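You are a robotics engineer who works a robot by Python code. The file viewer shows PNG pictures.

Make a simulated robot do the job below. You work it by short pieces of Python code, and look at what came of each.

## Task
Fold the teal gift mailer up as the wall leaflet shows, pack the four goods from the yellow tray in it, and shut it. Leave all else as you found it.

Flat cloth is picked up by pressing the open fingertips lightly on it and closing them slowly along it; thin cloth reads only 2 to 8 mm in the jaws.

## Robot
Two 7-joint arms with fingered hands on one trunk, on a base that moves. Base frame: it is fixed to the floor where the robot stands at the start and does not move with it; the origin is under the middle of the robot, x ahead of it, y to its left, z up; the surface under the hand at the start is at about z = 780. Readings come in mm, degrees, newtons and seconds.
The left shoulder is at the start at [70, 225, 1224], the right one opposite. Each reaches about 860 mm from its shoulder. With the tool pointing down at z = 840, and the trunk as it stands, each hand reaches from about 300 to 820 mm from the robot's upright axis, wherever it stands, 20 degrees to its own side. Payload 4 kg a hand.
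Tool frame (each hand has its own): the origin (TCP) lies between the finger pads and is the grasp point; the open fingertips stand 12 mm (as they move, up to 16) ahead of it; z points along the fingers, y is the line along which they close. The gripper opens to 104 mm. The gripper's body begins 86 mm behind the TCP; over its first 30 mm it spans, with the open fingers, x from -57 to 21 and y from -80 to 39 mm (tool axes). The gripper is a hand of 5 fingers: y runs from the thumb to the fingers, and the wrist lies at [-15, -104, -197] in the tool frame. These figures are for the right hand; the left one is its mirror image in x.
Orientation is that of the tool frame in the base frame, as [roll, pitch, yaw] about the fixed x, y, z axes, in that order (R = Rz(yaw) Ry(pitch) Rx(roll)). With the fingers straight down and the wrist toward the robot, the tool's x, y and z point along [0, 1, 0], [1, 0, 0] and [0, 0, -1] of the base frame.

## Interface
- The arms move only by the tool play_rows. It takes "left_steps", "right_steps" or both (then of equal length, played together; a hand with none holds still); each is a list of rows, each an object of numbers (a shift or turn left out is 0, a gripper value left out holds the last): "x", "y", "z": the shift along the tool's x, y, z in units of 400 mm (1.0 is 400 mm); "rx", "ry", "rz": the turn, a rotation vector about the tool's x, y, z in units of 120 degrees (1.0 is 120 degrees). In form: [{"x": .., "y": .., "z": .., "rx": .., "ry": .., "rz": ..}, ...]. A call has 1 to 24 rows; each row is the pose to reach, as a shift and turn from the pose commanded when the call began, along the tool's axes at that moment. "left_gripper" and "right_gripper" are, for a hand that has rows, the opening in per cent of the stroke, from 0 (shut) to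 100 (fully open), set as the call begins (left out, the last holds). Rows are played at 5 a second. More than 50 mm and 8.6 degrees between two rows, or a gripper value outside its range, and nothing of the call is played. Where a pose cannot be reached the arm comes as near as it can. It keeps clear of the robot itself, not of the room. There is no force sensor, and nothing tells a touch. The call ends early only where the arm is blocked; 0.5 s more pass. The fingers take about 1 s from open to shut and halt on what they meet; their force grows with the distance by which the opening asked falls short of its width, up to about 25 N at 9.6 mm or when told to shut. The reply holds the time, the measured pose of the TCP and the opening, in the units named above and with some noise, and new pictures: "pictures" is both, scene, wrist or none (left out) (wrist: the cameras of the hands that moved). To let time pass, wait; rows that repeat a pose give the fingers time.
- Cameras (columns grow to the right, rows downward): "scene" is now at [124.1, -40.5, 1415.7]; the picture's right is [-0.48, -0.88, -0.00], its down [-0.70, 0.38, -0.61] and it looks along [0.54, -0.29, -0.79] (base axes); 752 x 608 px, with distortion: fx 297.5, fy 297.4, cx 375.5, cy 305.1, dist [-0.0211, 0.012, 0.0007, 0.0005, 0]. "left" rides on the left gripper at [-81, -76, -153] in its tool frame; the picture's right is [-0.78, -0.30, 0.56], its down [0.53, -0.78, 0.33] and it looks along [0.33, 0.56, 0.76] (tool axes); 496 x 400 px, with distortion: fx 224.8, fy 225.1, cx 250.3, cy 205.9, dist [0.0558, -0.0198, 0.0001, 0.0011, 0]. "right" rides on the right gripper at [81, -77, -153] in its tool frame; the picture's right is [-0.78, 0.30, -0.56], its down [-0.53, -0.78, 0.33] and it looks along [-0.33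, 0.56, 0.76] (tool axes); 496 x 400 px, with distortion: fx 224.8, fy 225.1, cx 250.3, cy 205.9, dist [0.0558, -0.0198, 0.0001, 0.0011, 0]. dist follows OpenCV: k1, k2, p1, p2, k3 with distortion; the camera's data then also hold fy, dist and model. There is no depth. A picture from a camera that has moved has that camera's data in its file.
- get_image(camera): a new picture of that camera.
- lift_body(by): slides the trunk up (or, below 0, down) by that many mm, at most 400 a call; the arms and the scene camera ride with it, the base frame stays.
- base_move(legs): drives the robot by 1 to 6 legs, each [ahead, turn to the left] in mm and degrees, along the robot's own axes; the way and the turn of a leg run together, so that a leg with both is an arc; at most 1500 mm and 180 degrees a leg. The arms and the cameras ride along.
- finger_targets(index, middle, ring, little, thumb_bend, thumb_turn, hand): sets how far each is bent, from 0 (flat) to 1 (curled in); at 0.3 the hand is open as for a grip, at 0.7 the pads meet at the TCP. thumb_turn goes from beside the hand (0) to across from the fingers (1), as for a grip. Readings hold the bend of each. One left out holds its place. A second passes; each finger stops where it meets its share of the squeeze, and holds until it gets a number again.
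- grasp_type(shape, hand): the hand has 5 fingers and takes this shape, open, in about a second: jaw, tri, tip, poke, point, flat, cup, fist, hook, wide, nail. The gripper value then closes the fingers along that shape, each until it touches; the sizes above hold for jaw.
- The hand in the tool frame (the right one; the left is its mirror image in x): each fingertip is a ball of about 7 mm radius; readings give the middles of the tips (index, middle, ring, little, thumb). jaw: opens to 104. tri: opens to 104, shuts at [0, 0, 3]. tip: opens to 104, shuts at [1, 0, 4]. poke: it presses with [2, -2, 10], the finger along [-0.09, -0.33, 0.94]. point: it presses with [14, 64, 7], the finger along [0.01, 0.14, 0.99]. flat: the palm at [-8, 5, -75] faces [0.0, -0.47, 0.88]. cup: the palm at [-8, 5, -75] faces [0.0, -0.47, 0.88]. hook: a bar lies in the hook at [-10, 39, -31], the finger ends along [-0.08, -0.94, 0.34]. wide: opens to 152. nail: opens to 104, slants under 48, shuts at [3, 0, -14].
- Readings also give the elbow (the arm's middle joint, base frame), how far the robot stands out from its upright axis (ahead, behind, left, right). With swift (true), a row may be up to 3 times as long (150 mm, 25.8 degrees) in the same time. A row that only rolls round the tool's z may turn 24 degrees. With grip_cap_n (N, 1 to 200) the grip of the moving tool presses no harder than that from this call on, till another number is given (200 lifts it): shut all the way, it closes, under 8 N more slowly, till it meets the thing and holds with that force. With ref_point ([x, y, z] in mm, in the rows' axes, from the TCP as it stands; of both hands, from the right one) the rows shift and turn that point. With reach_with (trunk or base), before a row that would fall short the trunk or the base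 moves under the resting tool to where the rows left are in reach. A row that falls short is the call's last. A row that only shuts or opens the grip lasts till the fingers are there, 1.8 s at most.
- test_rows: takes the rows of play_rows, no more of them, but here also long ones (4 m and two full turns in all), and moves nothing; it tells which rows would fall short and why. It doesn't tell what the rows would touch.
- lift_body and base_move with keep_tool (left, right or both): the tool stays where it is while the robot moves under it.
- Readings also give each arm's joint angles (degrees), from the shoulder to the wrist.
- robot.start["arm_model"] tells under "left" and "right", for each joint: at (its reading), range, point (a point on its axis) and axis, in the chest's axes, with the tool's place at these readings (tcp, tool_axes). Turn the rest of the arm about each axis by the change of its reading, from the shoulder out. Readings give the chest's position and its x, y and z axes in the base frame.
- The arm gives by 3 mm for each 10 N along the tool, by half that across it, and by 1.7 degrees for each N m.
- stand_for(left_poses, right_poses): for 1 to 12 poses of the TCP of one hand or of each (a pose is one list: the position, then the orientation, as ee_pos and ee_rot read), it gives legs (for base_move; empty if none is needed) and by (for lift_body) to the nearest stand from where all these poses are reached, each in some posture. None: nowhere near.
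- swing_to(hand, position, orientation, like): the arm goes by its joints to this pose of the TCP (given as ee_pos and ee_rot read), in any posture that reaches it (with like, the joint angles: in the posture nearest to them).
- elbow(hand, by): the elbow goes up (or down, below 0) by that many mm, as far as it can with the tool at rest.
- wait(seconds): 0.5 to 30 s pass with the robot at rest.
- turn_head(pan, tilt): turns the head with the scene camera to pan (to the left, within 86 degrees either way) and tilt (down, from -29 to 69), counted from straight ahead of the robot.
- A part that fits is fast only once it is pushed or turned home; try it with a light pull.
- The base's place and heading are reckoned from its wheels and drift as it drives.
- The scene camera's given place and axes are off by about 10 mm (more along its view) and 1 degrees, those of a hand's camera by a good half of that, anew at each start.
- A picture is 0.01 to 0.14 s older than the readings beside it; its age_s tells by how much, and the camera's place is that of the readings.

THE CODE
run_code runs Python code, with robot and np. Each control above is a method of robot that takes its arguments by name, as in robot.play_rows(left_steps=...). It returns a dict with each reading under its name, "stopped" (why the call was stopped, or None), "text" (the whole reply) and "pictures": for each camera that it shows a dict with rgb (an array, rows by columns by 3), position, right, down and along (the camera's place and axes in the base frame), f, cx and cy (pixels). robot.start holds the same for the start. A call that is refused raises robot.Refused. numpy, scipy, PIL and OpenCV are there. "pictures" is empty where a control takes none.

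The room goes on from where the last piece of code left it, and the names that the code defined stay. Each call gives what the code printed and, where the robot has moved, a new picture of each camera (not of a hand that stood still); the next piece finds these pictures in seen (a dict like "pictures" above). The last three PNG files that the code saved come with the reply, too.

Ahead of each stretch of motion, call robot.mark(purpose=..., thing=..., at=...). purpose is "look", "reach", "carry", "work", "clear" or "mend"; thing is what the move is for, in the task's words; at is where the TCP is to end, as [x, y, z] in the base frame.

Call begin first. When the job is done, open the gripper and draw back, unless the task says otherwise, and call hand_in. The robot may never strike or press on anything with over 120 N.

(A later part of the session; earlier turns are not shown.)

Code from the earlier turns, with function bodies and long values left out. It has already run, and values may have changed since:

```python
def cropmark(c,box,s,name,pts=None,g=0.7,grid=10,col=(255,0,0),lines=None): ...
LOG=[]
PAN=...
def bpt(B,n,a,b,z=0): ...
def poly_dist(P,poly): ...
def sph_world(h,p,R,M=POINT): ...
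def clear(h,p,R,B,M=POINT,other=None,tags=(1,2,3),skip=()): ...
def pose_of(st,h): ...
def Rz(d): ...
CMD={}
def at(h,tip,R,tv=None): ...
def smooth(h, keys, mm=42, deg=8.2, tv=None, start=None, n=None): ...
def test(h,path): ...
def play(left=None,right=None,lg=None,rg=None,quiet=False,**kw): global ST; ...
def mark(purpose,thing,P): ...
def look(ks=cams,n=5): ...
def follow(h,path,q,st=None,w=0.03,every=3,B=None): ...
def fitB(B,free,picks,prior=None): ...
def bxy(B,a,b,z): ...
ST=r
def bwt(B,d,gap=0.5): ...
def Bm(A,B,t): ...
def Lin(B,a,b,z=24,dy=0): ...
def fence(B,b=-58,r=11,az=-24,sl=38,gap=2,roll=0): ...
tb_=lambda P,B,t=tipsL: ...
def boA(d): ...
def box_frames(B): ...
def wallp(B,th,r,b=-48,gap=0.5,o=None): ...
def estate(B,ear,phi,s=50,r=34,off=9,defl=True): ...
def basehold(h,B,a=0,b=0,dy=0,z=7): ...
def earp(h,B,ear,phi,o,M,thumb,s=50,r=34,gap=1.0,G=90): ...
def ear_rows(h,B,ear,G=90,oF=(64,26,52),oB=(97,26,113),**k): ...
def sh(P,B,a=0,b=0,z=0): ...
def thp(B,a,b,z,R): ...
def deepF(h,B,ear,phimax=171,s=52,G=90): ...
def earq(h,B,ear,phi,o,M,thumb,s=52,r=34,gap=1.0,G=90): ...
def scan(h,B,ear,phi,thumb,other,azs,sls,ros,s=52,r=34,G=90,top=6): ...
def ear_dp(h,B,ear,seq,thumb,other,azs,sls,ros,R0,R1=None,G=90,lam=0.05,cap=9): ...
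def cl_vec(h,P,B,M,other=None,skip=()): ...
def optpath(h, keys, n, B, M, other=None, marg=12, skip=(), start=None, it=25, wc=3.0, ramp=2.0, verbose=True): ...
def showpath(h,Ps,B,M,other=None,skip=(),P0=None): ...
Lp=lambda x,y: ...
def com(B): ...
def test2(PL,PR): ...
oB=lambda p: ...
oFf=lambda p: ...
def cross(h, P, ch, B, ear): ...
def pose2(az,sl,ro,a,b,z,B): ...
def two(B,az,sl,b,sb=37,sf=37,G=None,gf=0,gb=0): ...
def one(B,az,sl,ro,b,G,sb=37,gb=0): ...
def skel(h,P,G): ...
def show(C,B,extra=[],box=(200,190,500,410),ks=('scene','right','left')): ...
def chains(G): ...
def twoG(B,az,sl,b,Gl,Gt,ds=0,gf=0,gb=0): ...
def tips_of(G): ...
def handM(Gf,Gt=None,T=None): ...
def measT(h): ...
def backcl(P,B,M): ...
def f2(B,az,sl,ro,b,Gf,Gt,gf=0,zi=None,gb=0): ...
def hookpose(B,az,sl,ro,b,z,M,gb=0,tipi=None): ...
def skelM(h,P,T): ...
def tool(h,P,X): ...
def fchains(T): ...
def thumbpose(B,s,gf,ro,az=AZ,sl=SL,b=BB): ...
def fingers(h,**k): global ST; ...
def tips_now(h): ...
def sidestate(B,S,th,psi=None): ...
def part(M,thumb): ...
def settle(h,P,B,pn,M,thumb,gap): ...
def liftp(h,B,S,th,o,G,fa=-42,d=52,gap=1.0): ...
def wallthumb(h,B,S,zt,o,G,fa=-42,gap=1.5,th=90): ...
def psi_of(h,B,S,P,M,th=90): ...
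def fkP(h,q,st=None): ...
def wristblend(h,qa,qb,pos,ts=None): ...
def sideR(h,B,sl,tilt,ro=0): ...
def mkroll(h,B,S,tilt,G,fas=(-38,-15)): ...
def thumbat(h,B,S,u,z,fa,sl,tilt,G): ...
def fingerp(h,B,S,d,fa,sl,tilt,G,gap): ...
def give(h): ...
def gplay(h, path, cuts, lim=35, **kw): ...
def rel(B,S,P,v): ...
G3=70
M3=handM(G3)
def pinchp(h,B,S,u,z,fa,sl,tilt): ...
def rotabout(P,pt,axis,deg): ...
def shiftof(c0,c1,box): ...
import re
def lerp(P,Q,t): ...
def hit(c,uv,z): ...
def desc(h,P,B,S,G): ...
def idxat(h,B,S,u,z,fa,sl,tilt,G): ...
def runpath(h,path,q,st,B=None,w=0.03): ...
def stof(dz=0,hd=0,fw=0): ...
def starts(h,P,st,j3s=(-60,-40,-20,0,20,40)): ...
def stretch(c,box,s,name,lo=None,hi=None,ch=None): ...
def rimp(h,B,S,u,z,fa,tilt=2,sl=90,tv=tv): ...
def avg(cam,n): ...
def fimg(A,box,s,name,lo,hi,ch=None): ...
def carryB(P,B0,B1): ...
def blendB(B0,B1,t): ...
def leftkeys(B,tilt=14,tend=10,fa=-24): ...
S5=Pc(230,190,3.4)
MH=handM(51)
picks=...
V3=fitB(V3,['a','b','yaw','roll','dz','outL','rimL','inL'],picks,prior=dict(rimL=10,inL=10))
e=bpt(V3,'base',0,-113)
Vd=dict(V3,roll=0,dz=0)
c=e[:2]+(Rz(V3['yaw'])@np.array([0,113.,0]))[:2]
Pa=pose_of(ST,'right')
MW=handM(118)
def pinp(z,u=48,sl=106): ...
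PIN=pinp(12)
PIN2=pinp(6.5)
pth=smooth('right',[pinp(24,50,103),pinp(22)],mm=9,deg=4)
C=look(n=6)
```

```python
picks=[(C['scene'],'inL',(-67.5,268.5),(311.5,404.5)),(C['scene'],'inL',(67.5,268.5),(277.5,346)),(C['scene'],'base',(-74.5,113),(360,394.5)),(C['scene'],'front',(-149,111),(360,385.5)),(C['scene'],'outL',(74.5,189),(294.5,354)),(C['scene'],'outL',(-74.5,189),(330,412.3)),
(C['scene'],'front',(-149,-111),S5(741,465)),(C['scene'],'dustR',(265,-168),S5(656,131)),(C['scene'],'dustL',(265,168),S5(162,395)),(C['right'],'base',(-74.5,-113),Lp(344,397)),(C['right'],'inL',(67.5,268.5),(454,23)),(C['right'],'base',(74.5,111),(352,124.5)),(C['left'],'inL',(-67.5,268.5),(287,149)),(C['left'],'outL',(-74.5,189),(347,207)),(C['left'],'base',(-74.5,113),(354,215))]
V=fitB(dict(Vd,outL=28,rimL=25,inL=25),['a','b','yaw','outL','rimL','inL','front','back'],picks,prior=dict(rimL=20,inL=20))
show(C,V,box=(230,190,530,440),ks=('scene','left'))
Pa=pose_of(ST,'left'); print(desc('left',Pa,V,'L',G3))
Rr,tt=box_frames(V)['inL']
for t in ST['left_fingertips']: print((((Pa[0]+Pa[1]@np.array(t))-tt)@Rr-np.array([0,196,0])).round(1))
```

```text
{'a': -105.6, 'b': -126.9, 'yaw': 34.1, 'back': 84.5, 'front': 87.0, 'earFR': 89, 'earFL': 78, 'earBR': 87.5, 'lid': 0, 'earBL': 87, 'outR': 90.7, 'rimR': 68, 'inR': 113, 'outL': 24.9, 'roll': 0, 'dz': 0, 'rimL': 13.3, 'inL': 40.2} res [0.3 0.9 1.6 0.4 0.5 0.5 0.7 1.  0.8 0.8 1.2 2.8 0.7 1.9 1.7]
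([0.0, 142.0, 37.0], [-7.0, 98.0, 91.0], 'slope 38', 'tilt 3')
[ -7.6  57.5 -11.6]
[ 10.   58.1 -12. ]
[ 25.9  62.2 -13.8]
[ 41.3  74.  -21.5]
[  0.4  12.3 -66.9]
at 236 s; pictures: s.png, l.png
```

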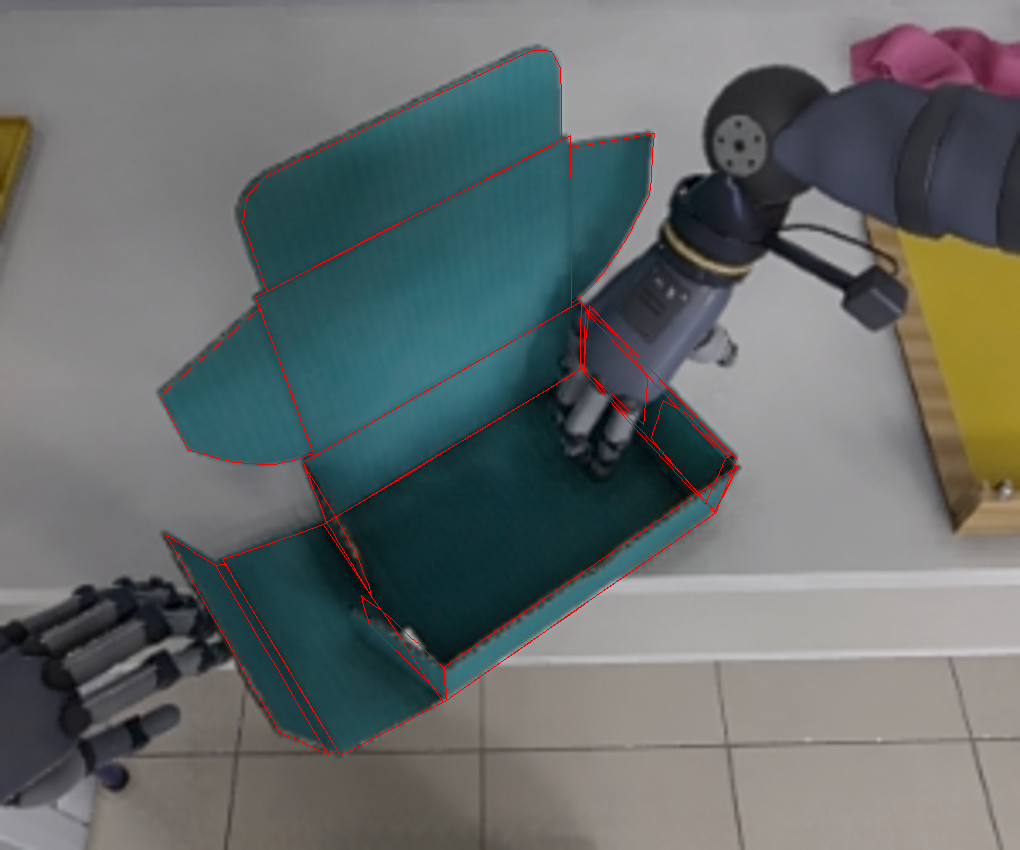

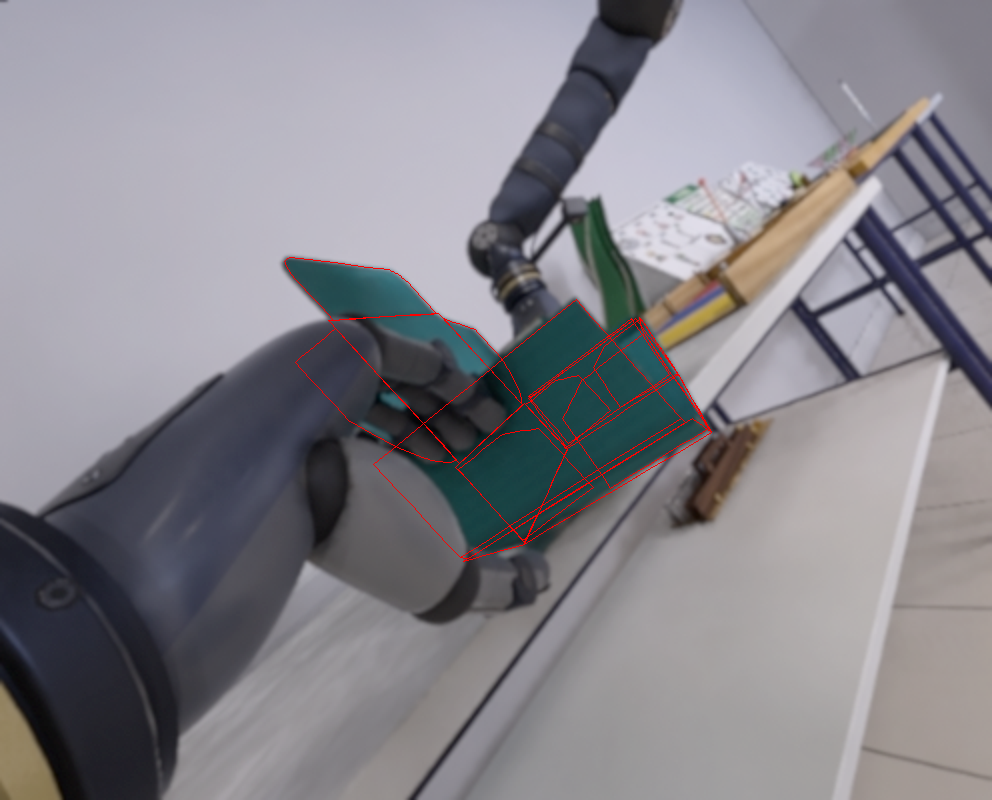

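```python
Tw=np.r_[tips_of(70)[:4],tips_of(120)[4:]]; MT=handM(0,T=Tw)
def stick(B,th,ps,sl,fa=-10,d=57,n=-11,tilt=4):
    Bx=dict(B,outL=th,rimL=min(0.25*ps+max(ps-55,0)*0.55,68),inL=0); Bx['inL']=ps-Bx['rimL']
    return Bx,at('left',bpt(Bx,'inL',fa,196+d,n),sideR('left',B,sl,tilt),np.array([6,35.2,4.]))
KS=[stick(V,*x) for x in [(40,54,39),(55,55,40),(70,58,43),(82,64,48),(86,76,56),(87,90,65),(87,104,74),(87,118,83)]]
ORh=sph_world('right',*pose_of(ST,'right'),handM(118))
for Bx,P in KS:
    m=MT[:,1]<-5
    print(rel(V,'L',P,np.array([-6,35.2,4.])),rel(V,'L',P,np.array([0,-60,2.])),clear('left',*P,Bx,MT[m],tags=(0,1,2,3))[:2],clear('left',*P,Bx,MT,other=ORh,tags=(0,1,2,3),skip=('inL','rimL','outL'))[:2])
ARCL=smooth('left',[P for _,P in KS[:5]],mm=28,deg=6); print(len(ARCL),test('left',ARCL+[P for _,P in KS[5:]]))
follow('left',ARCL+[P for _,P in KS[5:]],np.array(ST['left_joint angles']),B=None,every=2)
```

```text
[-10.  69. 113.] [ -4. 131.  40.] [(62.6, 'inL', 0), (62.6, 'rimL', 0)] [(52.0, 'dustL', 0), (68.1, 'earFL', 0)]
[-10.  37. 127.] [ -4. 100.  56.] [(47.9, 'inL', 0), (47.9, 'rimL', 0)] [(42.2, 'dustL', 0), (57.1, 'earFL', 0)]
[-10.   0. 131.] [-4. 67. 63.] [(34.0, 'outL', 0), (34.0, 'rimL', 0)] [(42.2, 'dustL', 1), (47.4, 'earFL', 0)]
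[-10. -32. 124.] [-4. 40. 62.] [(21.1, 'earFL', 0), (23.6, 'outL', 0)] [(21.1, 'earFL', 0), (34.1, 'earBL', 0)]
[-10. -49. 111.] [-4. 32. 60.] [(12.6, 'earFL', 0), (19.7, 'outL', 0)] [(12.6, 'earFL', 0), (26.0, 'earBL', 0)]
[-10. -57.  96.] [-4. 31. 58.] [(11.5, 'earFL', 0), (19.7, 'outL', 0)] [(11.5, 'earFL', 0), (24.9, 'earBL', 0)]
[-10. -59.  81.] [-4. 33. 57.] [(13.5, 'earFL', 0), (20.4, 'outL', 0)] [(13.5, 'earFL', 0), (26.8, 'earBL', 0)]
[-10. -58.  66.] [-4. 36. 57.] [(15.9, 'earFL', 0), (20.4, 'outL', 1)] [(15.9, 'earFL', 0), (29.0, 'earBL', 0)]
7 every row is in reach
   0 [ -37.   14.   14.  117.  113.  -59. -100.] err 0.0 elbow [-654.  205.  957.] (37, 'torso')
   2 [-34.  14.   8. 123. 101. -51. -89.] err 0.0 elbow [-638.  199.  946.] (35, 'torso')
   4 [-26.  16.  -3. 126.  81. -43. -70.] err 0.0 elbow [-597.  209.  929.] (39, 'torso')
   6 [-19.  17. -10. 128.  58. -47. -50.] err 0.0 elbow [-562.  208.  917.] (39, 'torso')
   8 [ -9.  15. -17. 128.  35. -67. -31.] err 0.0 elbow [-508.  193.  903.] (32, 'torso')
   9 [ -4.  14. -22. 127.  29. -76. -25.] err 0.0 elbow [-478.  190.  901.] (32, 'torso')
at 236 s; pictures: scene
```

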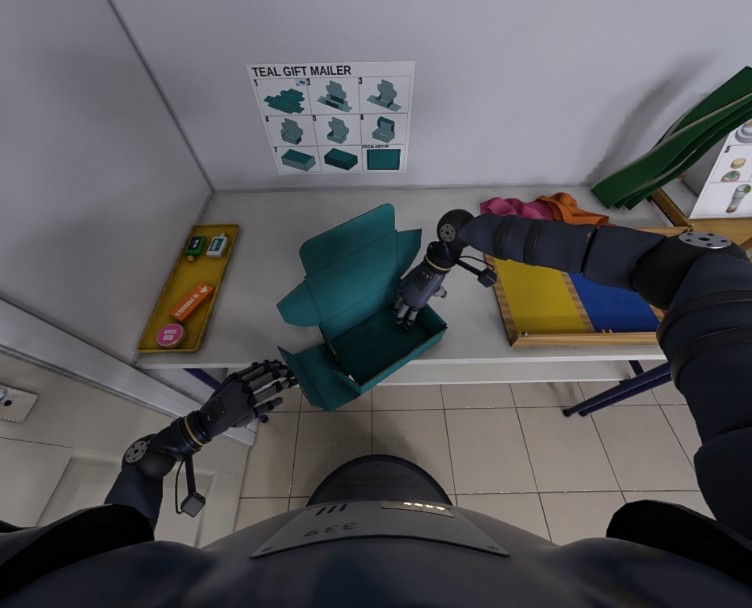

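```python
mark('work','left side wall of the mailer',ARCL[-1])
fingers('left',thumb_bend=0.3)
ok=gplay('left',ARCL,[],lim=30)
print(give('right'),ST['left_fingertips'])
C=look()
show(C,KS[4][0],box=(230,190,530,440))
```

```text
stopped: None t 236.5 chest z 1222.7
  left tcp [-238.    68.4  845.6] off [-2.   1.1  2.7] 0.4 deg w 79.5 idx [-229.8   43.7  870.6] thumb [-252.1  100.4  798.4] elbow [-653.  212.  961.] 
     q [-37.5, 16.1, 15.0, 113.1, 117.2, -61.2, -104.7] bend [0.48, 0.47, 0.48, 0.49, 0.33, 1.0]
[[-6.4, 35.2, 4.2], [10.9, 37.2, 4.7], [27.4, 35.8, 1.0], [43.5, 37.3, -12.2], [4.8, -58.5, 1.9]]
stopped: None t 238.3 chest z 1222.8
  left tcp [-164.8  -47.9  876.3] off [-1.8  1.9  3.1] 0.5 deg w 76.9 idx [-152.   -77.8  891.9] thumb [-187.1   -7.   843.7] elbow [-562.  205.  914.] 
     q [-19.4, 16.6, -9.0, 128.8, 57.3, -48.8, -49.1] bend [0.48, 0.46, 0.48, 0.49, 0.33, 1.0]
   force est 14 N after row 7
22.969596576533778 [[-6.4, 35.2, 4.2], [11.4, 37.7, 4.0], [27.4, 35.8, 1.0], [43.5, 37.3, -12.2], [4.2, -56.7, 1.8]]
at 239 s; pictures: scene, left, s.png, r.png, l.png
```

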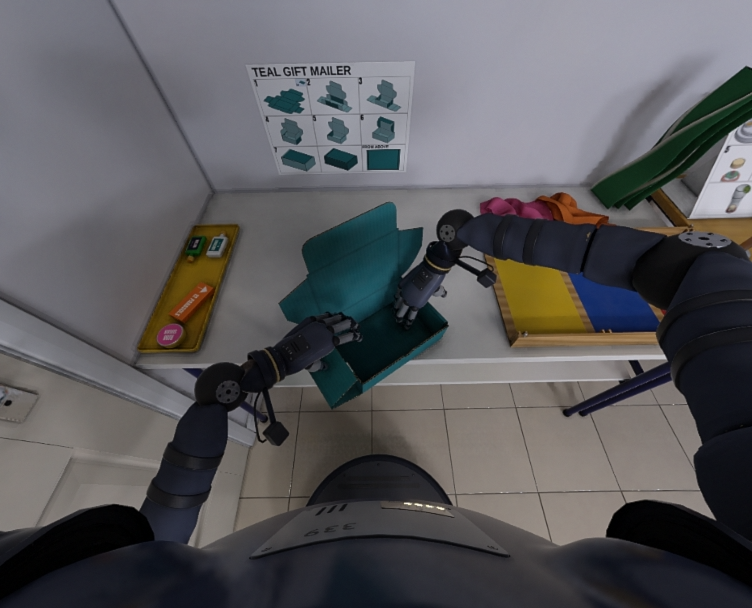

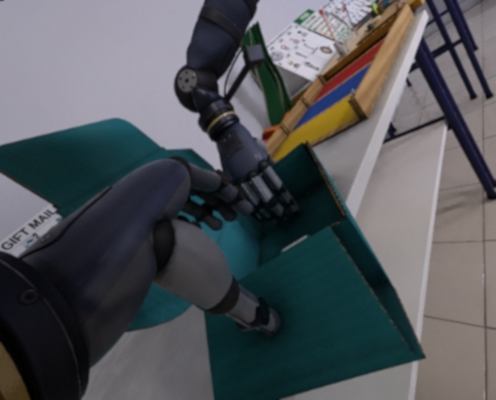

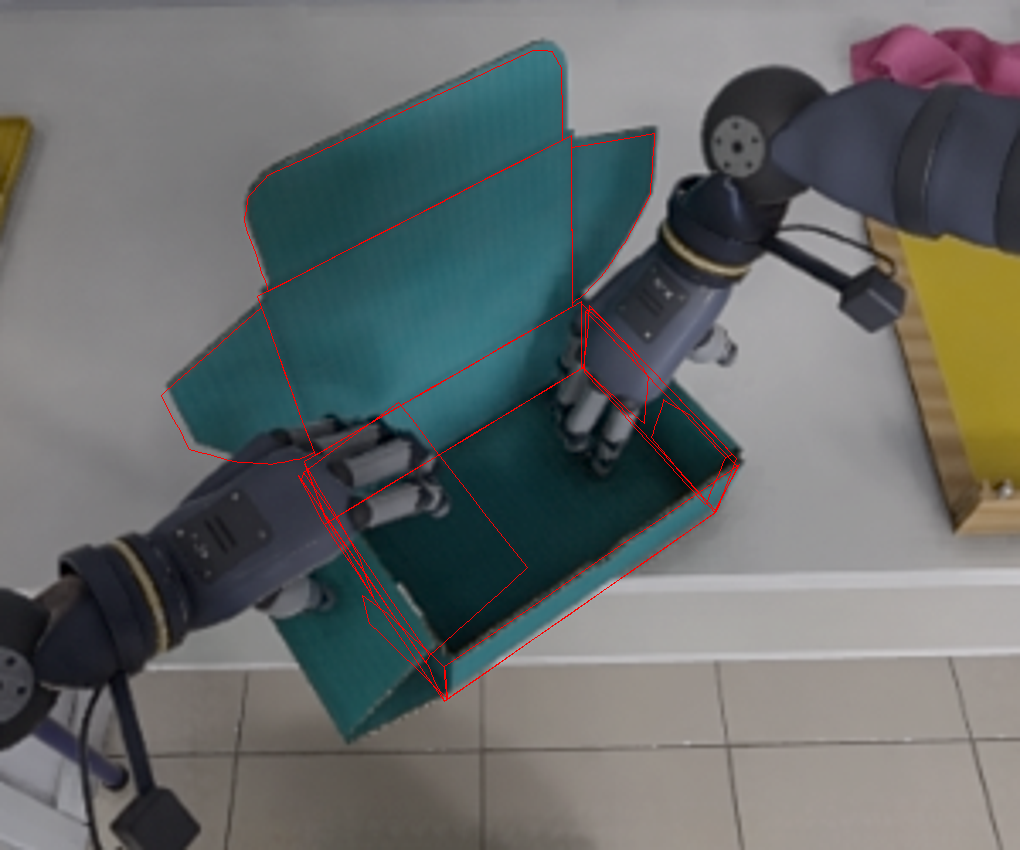

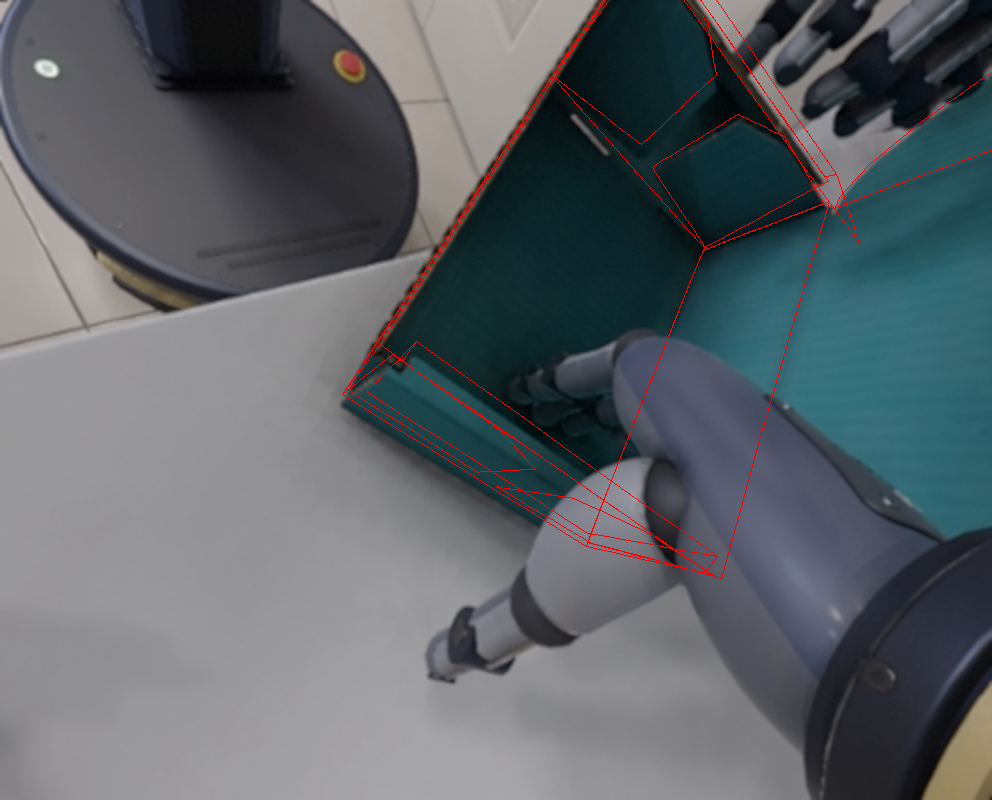

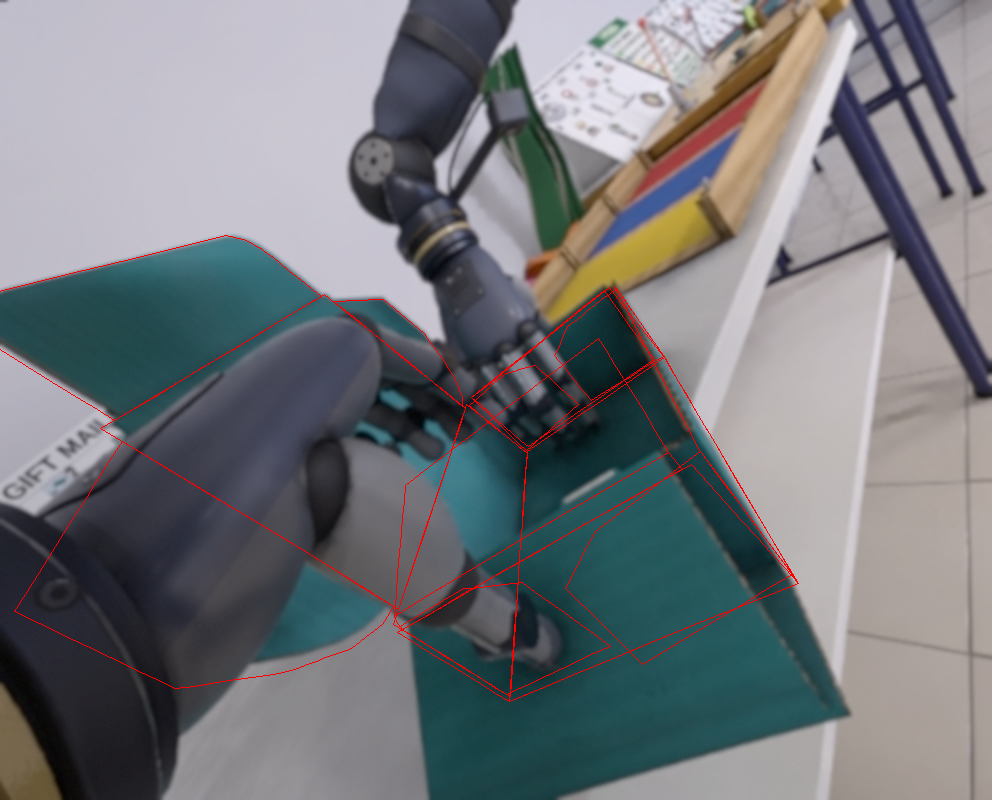

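```python
C=look(n=8)
cropmark(C['scene'],(295,330,385,420),10,'a.png',grid=10,g=0.6)
cropmark(C['left'],(190,200,440,400),4,'b.png',grid=10,g=0.55)
cropmark(C['right'],(270,0,480,140),4.5,'c.png',grid=10,g=0.55)
```

```text
at 240 s; pictures: a.png, b.png, c.png
```

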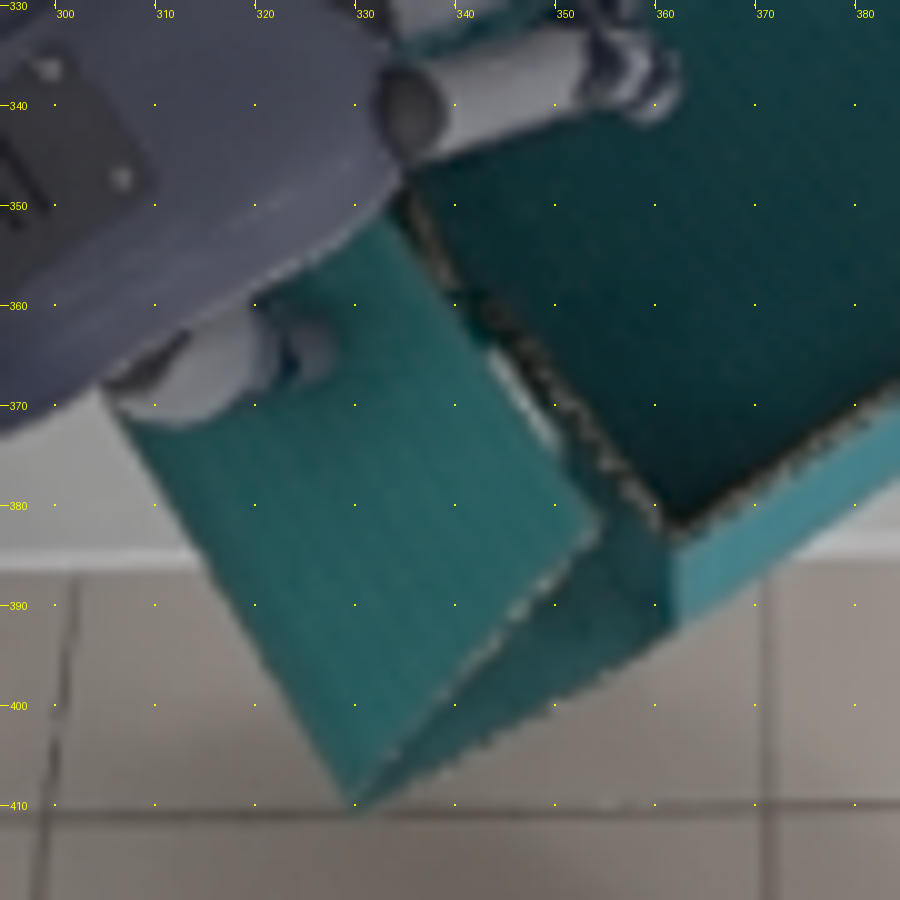

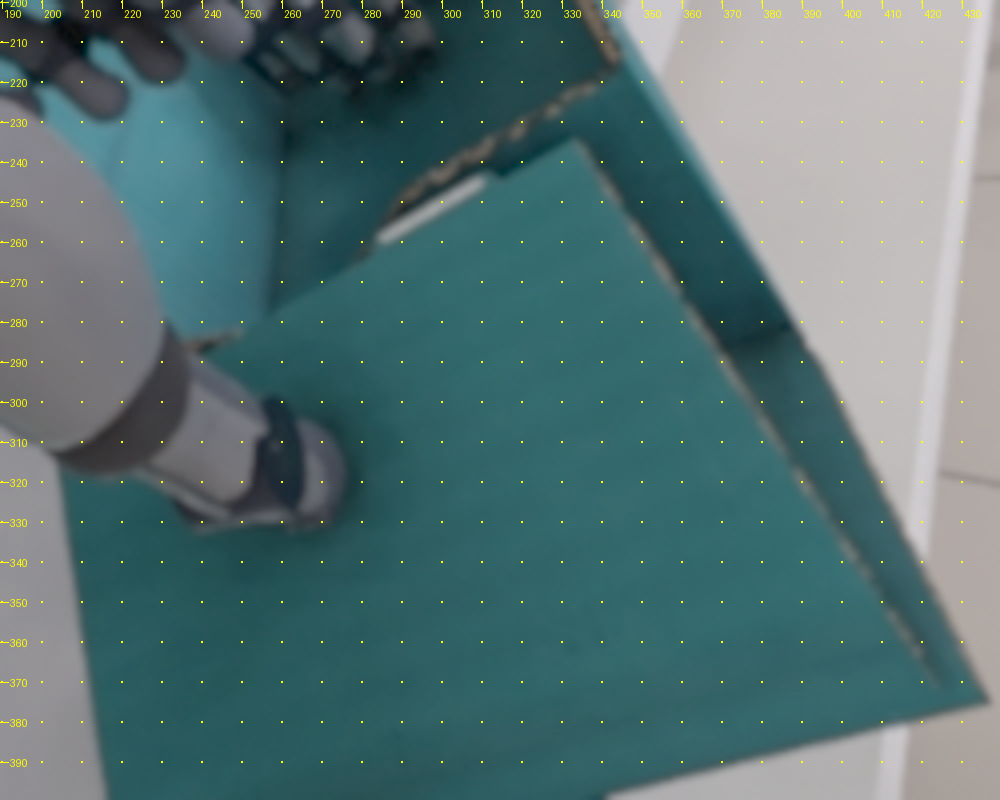

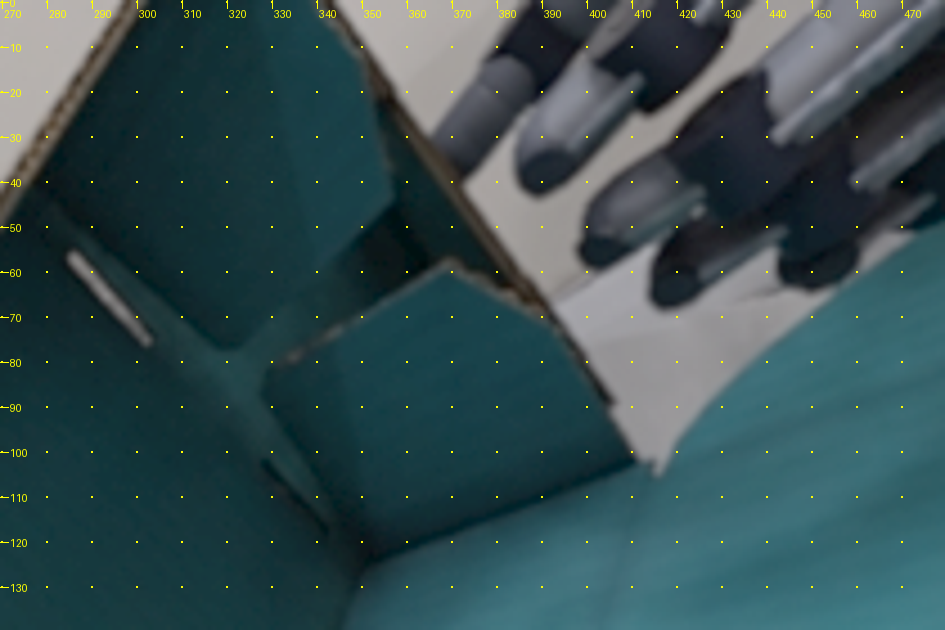

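```python
picks=[(C['scene'],'inL',(-67.5,268.5),(354.5,381.5)),(C['scene'],'base',(-74.5,113),(362,392.5)),(C['scene'],'front',(-149,111),(362,383.3)),(C['scene'],'outL',(-74.5,189),(329.7,411)),
(C['scene'],'front',(-149,-111),S5(743,461)),(C['scene'],'dustR',(265,-168),S5(658,127)),(C['scene'],'dustL',(265,168),S5(166,385)),(C['right'],'base',(-74.5,-113),Lp(342,405)),(C['right'],'inL',(67.5,268.5),(406,89)),(C['right'],'base',(74.5,111),(352,124.5)),(C['left'],'inL',(-67.5,268.5),(333.5,234)),(C['left'],'outL',(-74.5,189),(437,375)),(C['left'],'base',(-74.5,113),(390,284)),(C['left'],'inL',(-71,196),(420,364)),(C['left'],'front',(-149,111),(343.5,218))]
V=fitB(dict(V,outL=28,rimL=55,inL=65,earFL=88),['a','b','yaw','outL','rimL','inL','front','back'],picks,prior=dict(rimL=20,inL=20))
show(C,V,box=(230,190,530,440),ks=('scene','left'))
Pa=pose_of(ST,'left')
Rr,tt=box_frames(V)['inL']
for t in ST['left_fingertips']: print((((Pa[0]+Pa[1]@np.array(t))-tt)@Rr-np.array([0,196,0])).round(1),rel(V,'L',Pa,np.array(t)))
for n,b in (('outL',189),('rimL',196),('inL',268.5),('inL',271.5)): print(n,b,rel(V,'L',(bpt(V,n,0,b),np.eye(3)),np.zeros(3)))
for ab in PAN['earFL'][3]: print('earFL',rel(V,'L',(bpt(V,'earFL',*ab),np.eye(3)),np.zeros(3)))
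for ab in PAN['earBL'][3]: print('earBL',rel(V,'L',(bpt(V,'earBL',*ab),np.eye(3)),np.zeros(3)))
print(Pa[0]-CMD['left'][0],pose_of(ST,'right')[0]-CMD['right'][0])
```

```text
{'a': -100.4, 'b': -130.7, 'yaw': 34.7, 'back': 84.0, 'front': 86.3, 'earFR': 89, 'earFL': 88, 'earBR': 87.5, 'lid': 0, 'earBL': 87, 'outR': 90.7, 'rimR': 68, 'inR': 113, 'outL': 19.2, 'roll': 0, 'dz': 0, 'rimL': 95.7, 'inL': 31.5} res [1.  1.4 0.8 2.  1.1 1.1 1.1 1.2 2.1 1.5 4.8 1.3 2.3 1.5 0.7]
[-12.3 135.8  -7.5] [-12. -40. 114.]
[  5.4 138.5  -8.9] [  5. -42. 116.]
[ 21.2 136.8 -12.9] [ 21. -38. 119.]
[ 36.4 138.5 -27.2] [ 36. -31. 131.]
[ -0.9  44.  -10.7] [-1. 38. 65.]
outL 189 [ 0. 72. 26.]
rimL 196 [-0. 69. 32.]
inL 268.5 [-0.  8. 72.]
inL 271.5 [-0.  6. 74.]
earFL [-75.  -2.   3.]
earFL [-5. -0.  8.]
earFL [-9. -0. 62.]
earFL [-33.  -1.  74.]
earFL [-79.  -2.  73.]
earBL [75. -2.  3.]
earBL [ 6.  1. 11.]
earBL [11.  1. 64.]
earBL [36. -0. 75.]
earBL [82. -3. 73.]
[-1.82  1.88  3.08] [-0.17  1.7   6.45]
at 240 s; pictures: s.png, l.png
```

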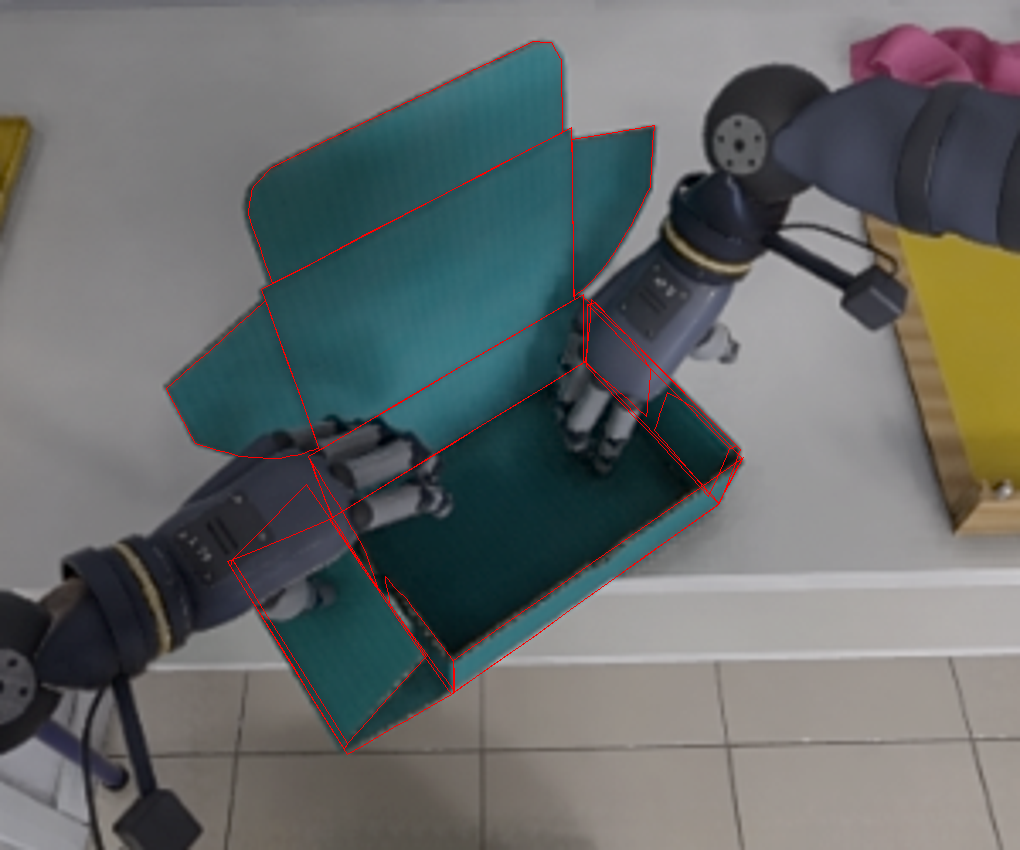

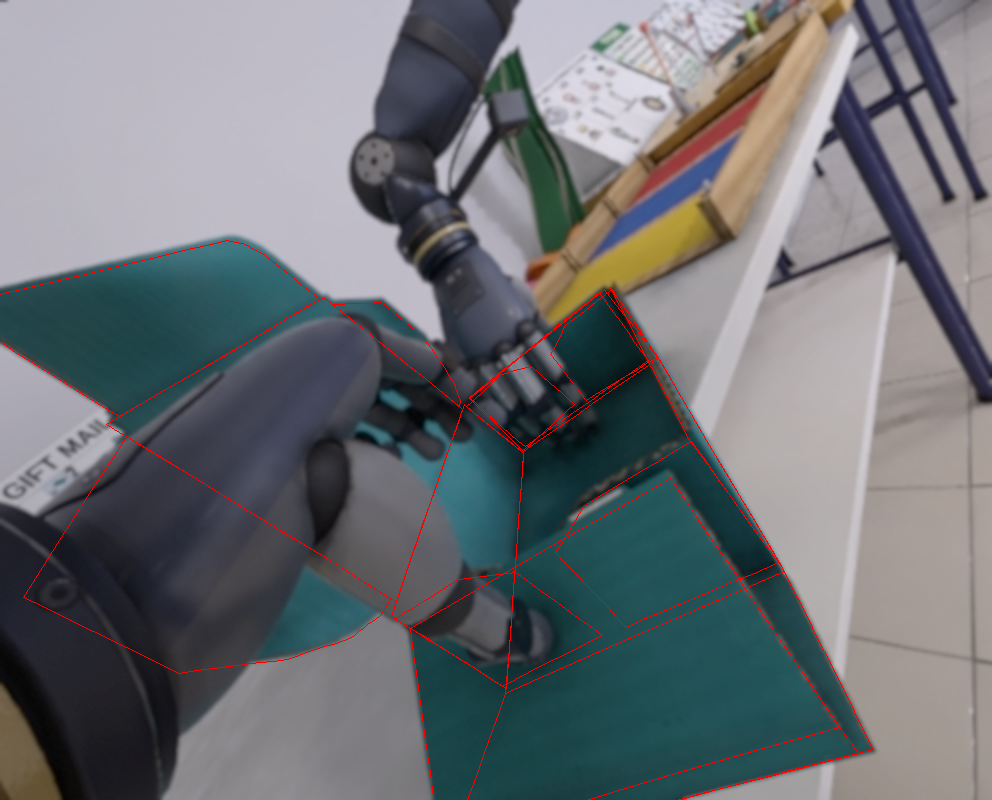

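```python
def g_(t,k): return re.search(k+r': (.*)',t).group(1)
for t in LOG[-13:]:
    print(g_(t,'time_s'),'L',g_(t,'left_ee_pos'),g_(t,'left_ee_rot'),'R',g_(t,'right_ee_pos'),g_(t,'right_ee_rot'),g_(t,'robot x, y, heading'),g_(t,'chest position'),g_(t,'chest axes')[:60])
```

```text
219.4 L [529.4, -249.2, 846.0] [-124.5, 72.6, 108.4] R [360.8, -378.2, 814.5] [-180.0, 7.7, 139.5] [1.7, -165.1, -23.4] [1.4, -169.5, 1223.2] [[0.9188, -0.3948, -0.0001], [0.3948, 0.9188, 0.0001], [0.00
221.3 L [529.5, -249.2, 846.0] [-124.5, 72.6, 108.4] R [361.6, -378.2, 815.4] [-179.9, 7.9, 139.8] [1.7, -165.1, -23.4] [1.4, -169.3, 1223.2] [[0.9188, -0.3948, -0.0001], [0.3948, 0.9188, -0.0001], [0.0
222.4 L [548.9, -204.0, 856.9] [-144.4, 74.0, 89.5] R [361.1, -377.9, 815.3] [-179.9, 7.7, 139.5] [1.7, -165.1, -23.4] [1.1, -169.2, 1223.2] [[0.9188, -0.3948, 0.0002], [0.3948, 0.9188, -0.0001], [-0.0
225.7 L [389.6, -45.9, 725.8] [115.9, -6.4, 15.0] R [420.3, -471.1, 814.8] [-180.0, 7.9, -177.6] [1.7, -165.1, -23.4] [1.4, -169.3, 1223.5] [[0.9188, -0.3948, -0.0001], [0.3948, 0.9188, 0.0], [0.0001,
226.9 L [389.8, -45.5, 725.5] [116.1, -6.2, 14.8] R [420.3, -471.5, 815.8] [179.8, 8.0, -158.5] [1.7, -165.1, -23.4] [1.6, -168.4, 1221.6] [[0.9188, -0.3948, -0.0003], [0.3948, 0.9188, -0.0002], [0.0
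229.0 L [357.4, -125.0, 843.1] [128.1, -2.7, 12.8] R [421.9, -471.5, 815.2] [179.9, 7.9, -158.8] [1.7, -165.1, -23.4] [1.7, -168.5, 1223.7] [[0.9188, -0.3948, -0.0001], [0.3948, 0.9188, 0.0], [0.0001,
231.5 L [357.1, -124.3, 843.5] [127.9, -2.7, 12.8] R [422.4, -466.3, 798.8] [-177.4, 0.8, -167.7] [1.6, -165.1, -23.4] [0.6, -167.0, 1223.9] [[0.9187, -0.395, 0.0013], [0.395, 0.9187, -0.0001], [-0.001
232.2 L [355.0, -123.2, 844.5] [127.9, -2.8, 12.9] R [424.9, -467.2, 798.4] [-178.0, 0.8, -167.8] [1.6, -165.1, -23.4] [-2.3, -166.2, 1223.7] [[0.9187, -0.3949, 0.0024], [0.3949, 0.9187, -0.0002], [-0.0
232.9 L [358.1, -124.8, 845.1] [127.7, -2.7, 13.0] R [424.1, -469.5, 799.7] [-178.3, 0.6, -167.7] [1.7, -165.1, -23.4] [1.0, -167.8, 1223.4] [[0.9188, -0.3948, 0.0006], [0.3948, 0.9188, 0.0003], [-0.00
234.8 L [355.7, -123.4, 844.5] [127.9, -2.8, 13.1] R [425.5, -473.4, 815.4] [-165.1, 1.4, -168.1] [1.6, -165.1, -23.4] [-0.4, -166.8, 1222.8] [[0.9188, -0.3948, 0.0012], [0.3948, 0.9188, -0.0003], [-0.0
235.5 L [355.7, -123.5, 844.6] [127.9, -2.8, 13.1] R [425.4, -472.6, 810.3] [-165.5, 1.4, -168.0] [1.6, -165.1, -23.4] [-0.4, -166.8, 1222.7] [[0.9188, -0.3948, 0.0011], [0.3948, 0.9188, -0.0003], [-0.0
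236.5 L [356.1, -123.0, 845.6] [127.7, -2.7, 12.8] R [425.1, -473.0, 809.0] [-165.2, 1.2, -168.1] [1.7, -165.1, -23.4] [-0.7, -166.7, 1222.7] [[0.9188, -0.3948, 0.0014], [0.3948, 0.9188, -0.0002], [-0.0
238.3 L [379.1, -258.5, 876.3] [146.4, -3.5, 13.7] R [426.7, -473.2, 810.5] [-165.0, 1.4, -168.2] [1.6, -165.1, -23.3] [-0.8, -166.4, 1222.8] [[0.9188, -0.3946, 0.0017], [0.3946, 0.9188, -0.0005], [-0.0
at 240 s; pictures: none, as the robot has not moved
```

```python
def tposeL(B,u,z,sl,fa=-8,tilt=4,G=70): return thumbat('left',B,'L',u,z,fa,sl,tilt,G)
Brest=dict(V,outL=17,rimL=48,inL=20)
P0=CMD['left']; print(desc('left',P0,V,'L',70))
OUTK=[tposeL(V,-52,92,46),tposeL(V,-88,78,30),tposeL(V,-112,42,17),tposeL(V,-108,14,11)]
OUTP=smooth('left',OUTK,mm=26,deg=7)
for P in OUTP: print(desc('left',P,V,'L',70),clear('left',*P,Brest,M3,tags=(0,1,2,3))[:2],clear('left',*P,V,MT,tags=(0,1,2,3))[0])
def wallth(B,th,r,sl,gap=1.0,fa=-8,tilt=4):
    Bx=dict(B,outL=th,rimL=60,inL=20)
    P=at('left',bpt(Bx,'outL',fa,113+r,-9),sideR('left',B,sl,tilt),np.array([0,-35,3.]))
    return settle('left',P,Bx,'outL',M3,True,gap)
def psiL(B,th,P):
    Sp=sph_world('left',*P,M3)[part(M3,False)]
    for ps in np.arange(200,-1,-1.):
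        Bx=dict(B,outL=th,rimL=0.6*ps if ps<130 else 78,inL=0); Bx['inL']=ps-Bx['rimL']
        R,t=box_frames(Bx)['inL']; q=(Sp[:,:3]-t)@R; dd=poly_dist(q,PAN['inL'][3])-Sp[:,3]-1.5
        if dd.min()<0.3: return ps,round(q[dd.argmin(),1]-196),rel(B,'L',(bpt(Bx,'inL',0,271.5),np.eye(3)),np.zeros(3))[1:].tolist(),clear('left',*P,Bx,M3[M3[:,4]==2],tags=(2,))[0]
UPK=[(17,60,10,4),(32,59,13,1),(47,58,19,1),(62,57,28,1),(76,56,38,1),(88,56,48,1.5)]
UP=[wallth(V,*x) for x in UPK]
for x,P in zip(UPK,UP): print(x,desc('left',P,V,'L',70),psiL(V,x[0],P),clear('left',*P,None,M3,tags=(0,1,2,3))[0])
fw=OUTP+smooth('left',UP,start=OUTP[-1],mm=22,deg=6)
print(test('left',fw)); follow('left',fw,np.array(ST['left_joint angles']),B=None,every=3)
```

```text
([-5.0, 16.0, 73.0], [-11.0, -42.0, 111.0], 'slope 56', 'tilt 4')
([-6.0, 29.0, 83.0], [-13.0, -28.0, 124.0], 'slope 53', 'tilt 4') [(13.9, 'inL', 1), (27.0, 'earFL', 0)] (11.3, 'inL', 0)
([-8.0, 48.0, 92.0], [-14.0, -5.0, 138.0], 'slope 47', 'tilt 4') [(0.8, 'inL', 1), (47.6, 'earFL', 0)] (27.4, 'inL', 0)
([-8.0, 65.0, 89.0], [-14.0, 18.0, 141.0], 'slope 41', 'tilt 4') [(-8.4, 'inL', 0), (48.7, 'dustL', 1)] (31.3, 'inL', 0)
([-8.0, 80.0, 82.0], [-14.0, 40.0, 140.0], 'slope 34', 'tilt 4') [(-8.3, 'inL', 0), (45.0, 'rimL', 0)] (31.8, 'inL', 0)
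([-8.0, 95.0, 73.0], [-14.0, 61.0, 135.0], 'slope 27', 'tilt 4') [(7.2, 'inL', 0), (39.7, 'rimL', 0)] (35.0, 'inL', 0)
([-8.0, 109.0, 55.0], [-14.0, 83.0, 120.0], 'slope 21', 'tilt 4') [(9.9, 'inL', 0), (34.6, 'rimL', 0)] (40.3, 'outL', 0)
([-8.0, 111.0, 32.0], [-14.0, 92.0, 99.0], 'slope 15', 'tilt 4') [(1.8, 'inL', 0), (27.1, 'rimL', 0)] (41.7, 'outL', 0)
([-8.0, 108.0, 14.0], [-14.0, 93.0, 82.0], 'slope 11', 'tilt 4') [(4.9, 'inL', 0), (27.9, 'rimL', 0)] (46.7, 'inL', 0)
(17, 60, 10, 4) ([-8.0, 61.0, 5.0], [-14.0, 48.0, 74.0], 'slope 10', 'tilt 4') (np.float64(114.0), 49, [24.0, 87.0], (34.9, 'outL', 2)) (46.2, 'table', 0)
(32, 59, 13, 1) ([-8.0, 56.0, 23.0], [-14.0, 39.0, 91.0], 'slope 13', 'tilt 4') (np.float64(100.0), 49, [14.0, 104.0], (36.3, 'outL', 2)) (47.8, 'table', 0)
(47, 58, 19, 1) ([-8.0, 47.0, 36.0], [-14.0, 23.0, 102.0], 'slope 19', 'tilt 4') (np.float64(91.0), 46, [-6.0, 114.0], (38.8, 'outL', 2)) (50.5, 'table', 0)
(62, 57, 28, 1) ([-8.0, 36.0, 46.0], [-14.0, 2.0, 107.0], 'slope 28', 'tilt 4') (np.float64(84.0), 44, [-30.0, 117.0], (40.5, 'outL', 2)) (53.0, 'table', 0)
(76, 56, 38, 1) ([-8.0, 24.0, 53.0], [-14.0, -20.0, 107.0], 'slope 38', 'tilt 4') (np.float64(80.0), 42, [-55.0, 111.0], (41.6, 'outL', 2)) (54.2, 'table', 0)
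(88, 56, 48, 1.5) ([-8.0, 13.0, 56.0], [-14.0, -40.0, 102.0], 'slope 48', 'tilt 4') (np.float64(77.0), 41, [-75.0, 101.0], (42.8, 'outL', 2)) (54.7, 'table', 0)
every row is in reach
   0 [-22.  19.  -8. 129.  65. -44. -54.] err 0.0 elbow [-576.  224.  926.] (45, 'torso')
   3 [ -35.   18.    5.  121.  115.  -47. -100.] err 0.0 elbow [-640.  219.  953.] (43, 'torso')
   6 [ -30.    4.   16.   96.  131.  -79. -120.] err 0.0 elbow [-623.  143.  927.] (10, 'torso')
   9 [ -22.   -2.   16.   85.  128.  -85. -124.] err 0.0 elbow [-586.  110.  910.] (-5, 'torso')
   12 [ -26.   -2.   11.  103.  116.  -69. -113.] err 0.0 elbow [-607.  110.  918.] (-5, 'torso')
   15 [-27.   6.   1. 117.  94. -50. -91.] err 0.0 elbow [-608.  153.  921.] (14, 'torso')
   17 [-24.  12.  -6. 122.  74. -44. -70.] err 0.0 elbow [-588.  181.  918.] (27, 'torso')
at 240 s; pictures: scene
```

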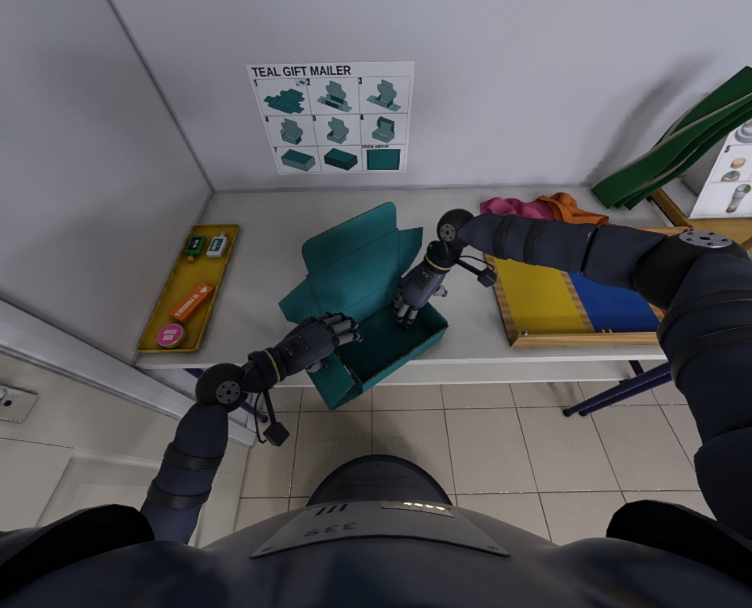

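```python
OUTK=[tposeL(V,-52,88,47),tposeL(V,-90,76,33,tilt=2),tposeL(V,-128,52,20,tilt=0)]
OUTP=smooth('left',OUTK,mm=26,deg=7)
for P in OUTP: print(desc('left',P,V,'L',70))
mark('mend','left side wall of the mailer',OUTP[-1])
play(left=OUTP,lg=37)
print(ST['left_fingertips'])
C=look(n=3); C=look(n=5)
show(C,Brest,box=(230,190,530,440))
```

```text
([-6.0, 28.0, 81.0], [-13.0, -28.0, 122.0], 'slope 53', 'tilt 4')
([-8.0, 47.0, 88.0], [-14.0, -6.0, 134.0], 'slope 48', 'tilt 4')
([-8.0, 65.0, 85.0], [-14.0, 17.0, 136.0], 'slope 42', 'tilt 3')
([-8.0, 82.0, 79.0], [-14.0, 39.0, 135.0], 'slope 36', 'tilt 2')
([-8.0, 99.0, 72.0], [-14.0, 63.0, 132.0], 'slope 30', 'tilt 2')
([-8.0, 116.0, 61.0], [-14.0, 87.0, 124.0], 'slope 24', 'tilt 1')
([-8.0, 128.0, 52.0], [-14.0, 103.0, 117.0], 'slope 20', 'tilt -0')
stopped: None t 242.2 chest z 1222.7
  left tcp [-239.6   55.3  864.4] off [-0.7 -0.1  0.2] 0.5 deg w 56.2 idx [-235.7   38.6  896.1] thumb [-245.4   62.5  830.2] elbow [-640.  190.  945.] 
     q [-33.7, 12.1, 13.3, 103.0, 133.3, -72.6, -115.5] bend [0.48, 0.49, 0.48, 0.49, 0.48, 1.0]
[[-6.4, 35.2, 4.2], [10.9, 35.0, 4.6], [27.4, 35.8, 1.0], [43.5, 37.3, -12.2], [-0.5, -35.3, 2.9]]
at 242 s; pictures: scene, left, s.png, r.png, l.png
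```

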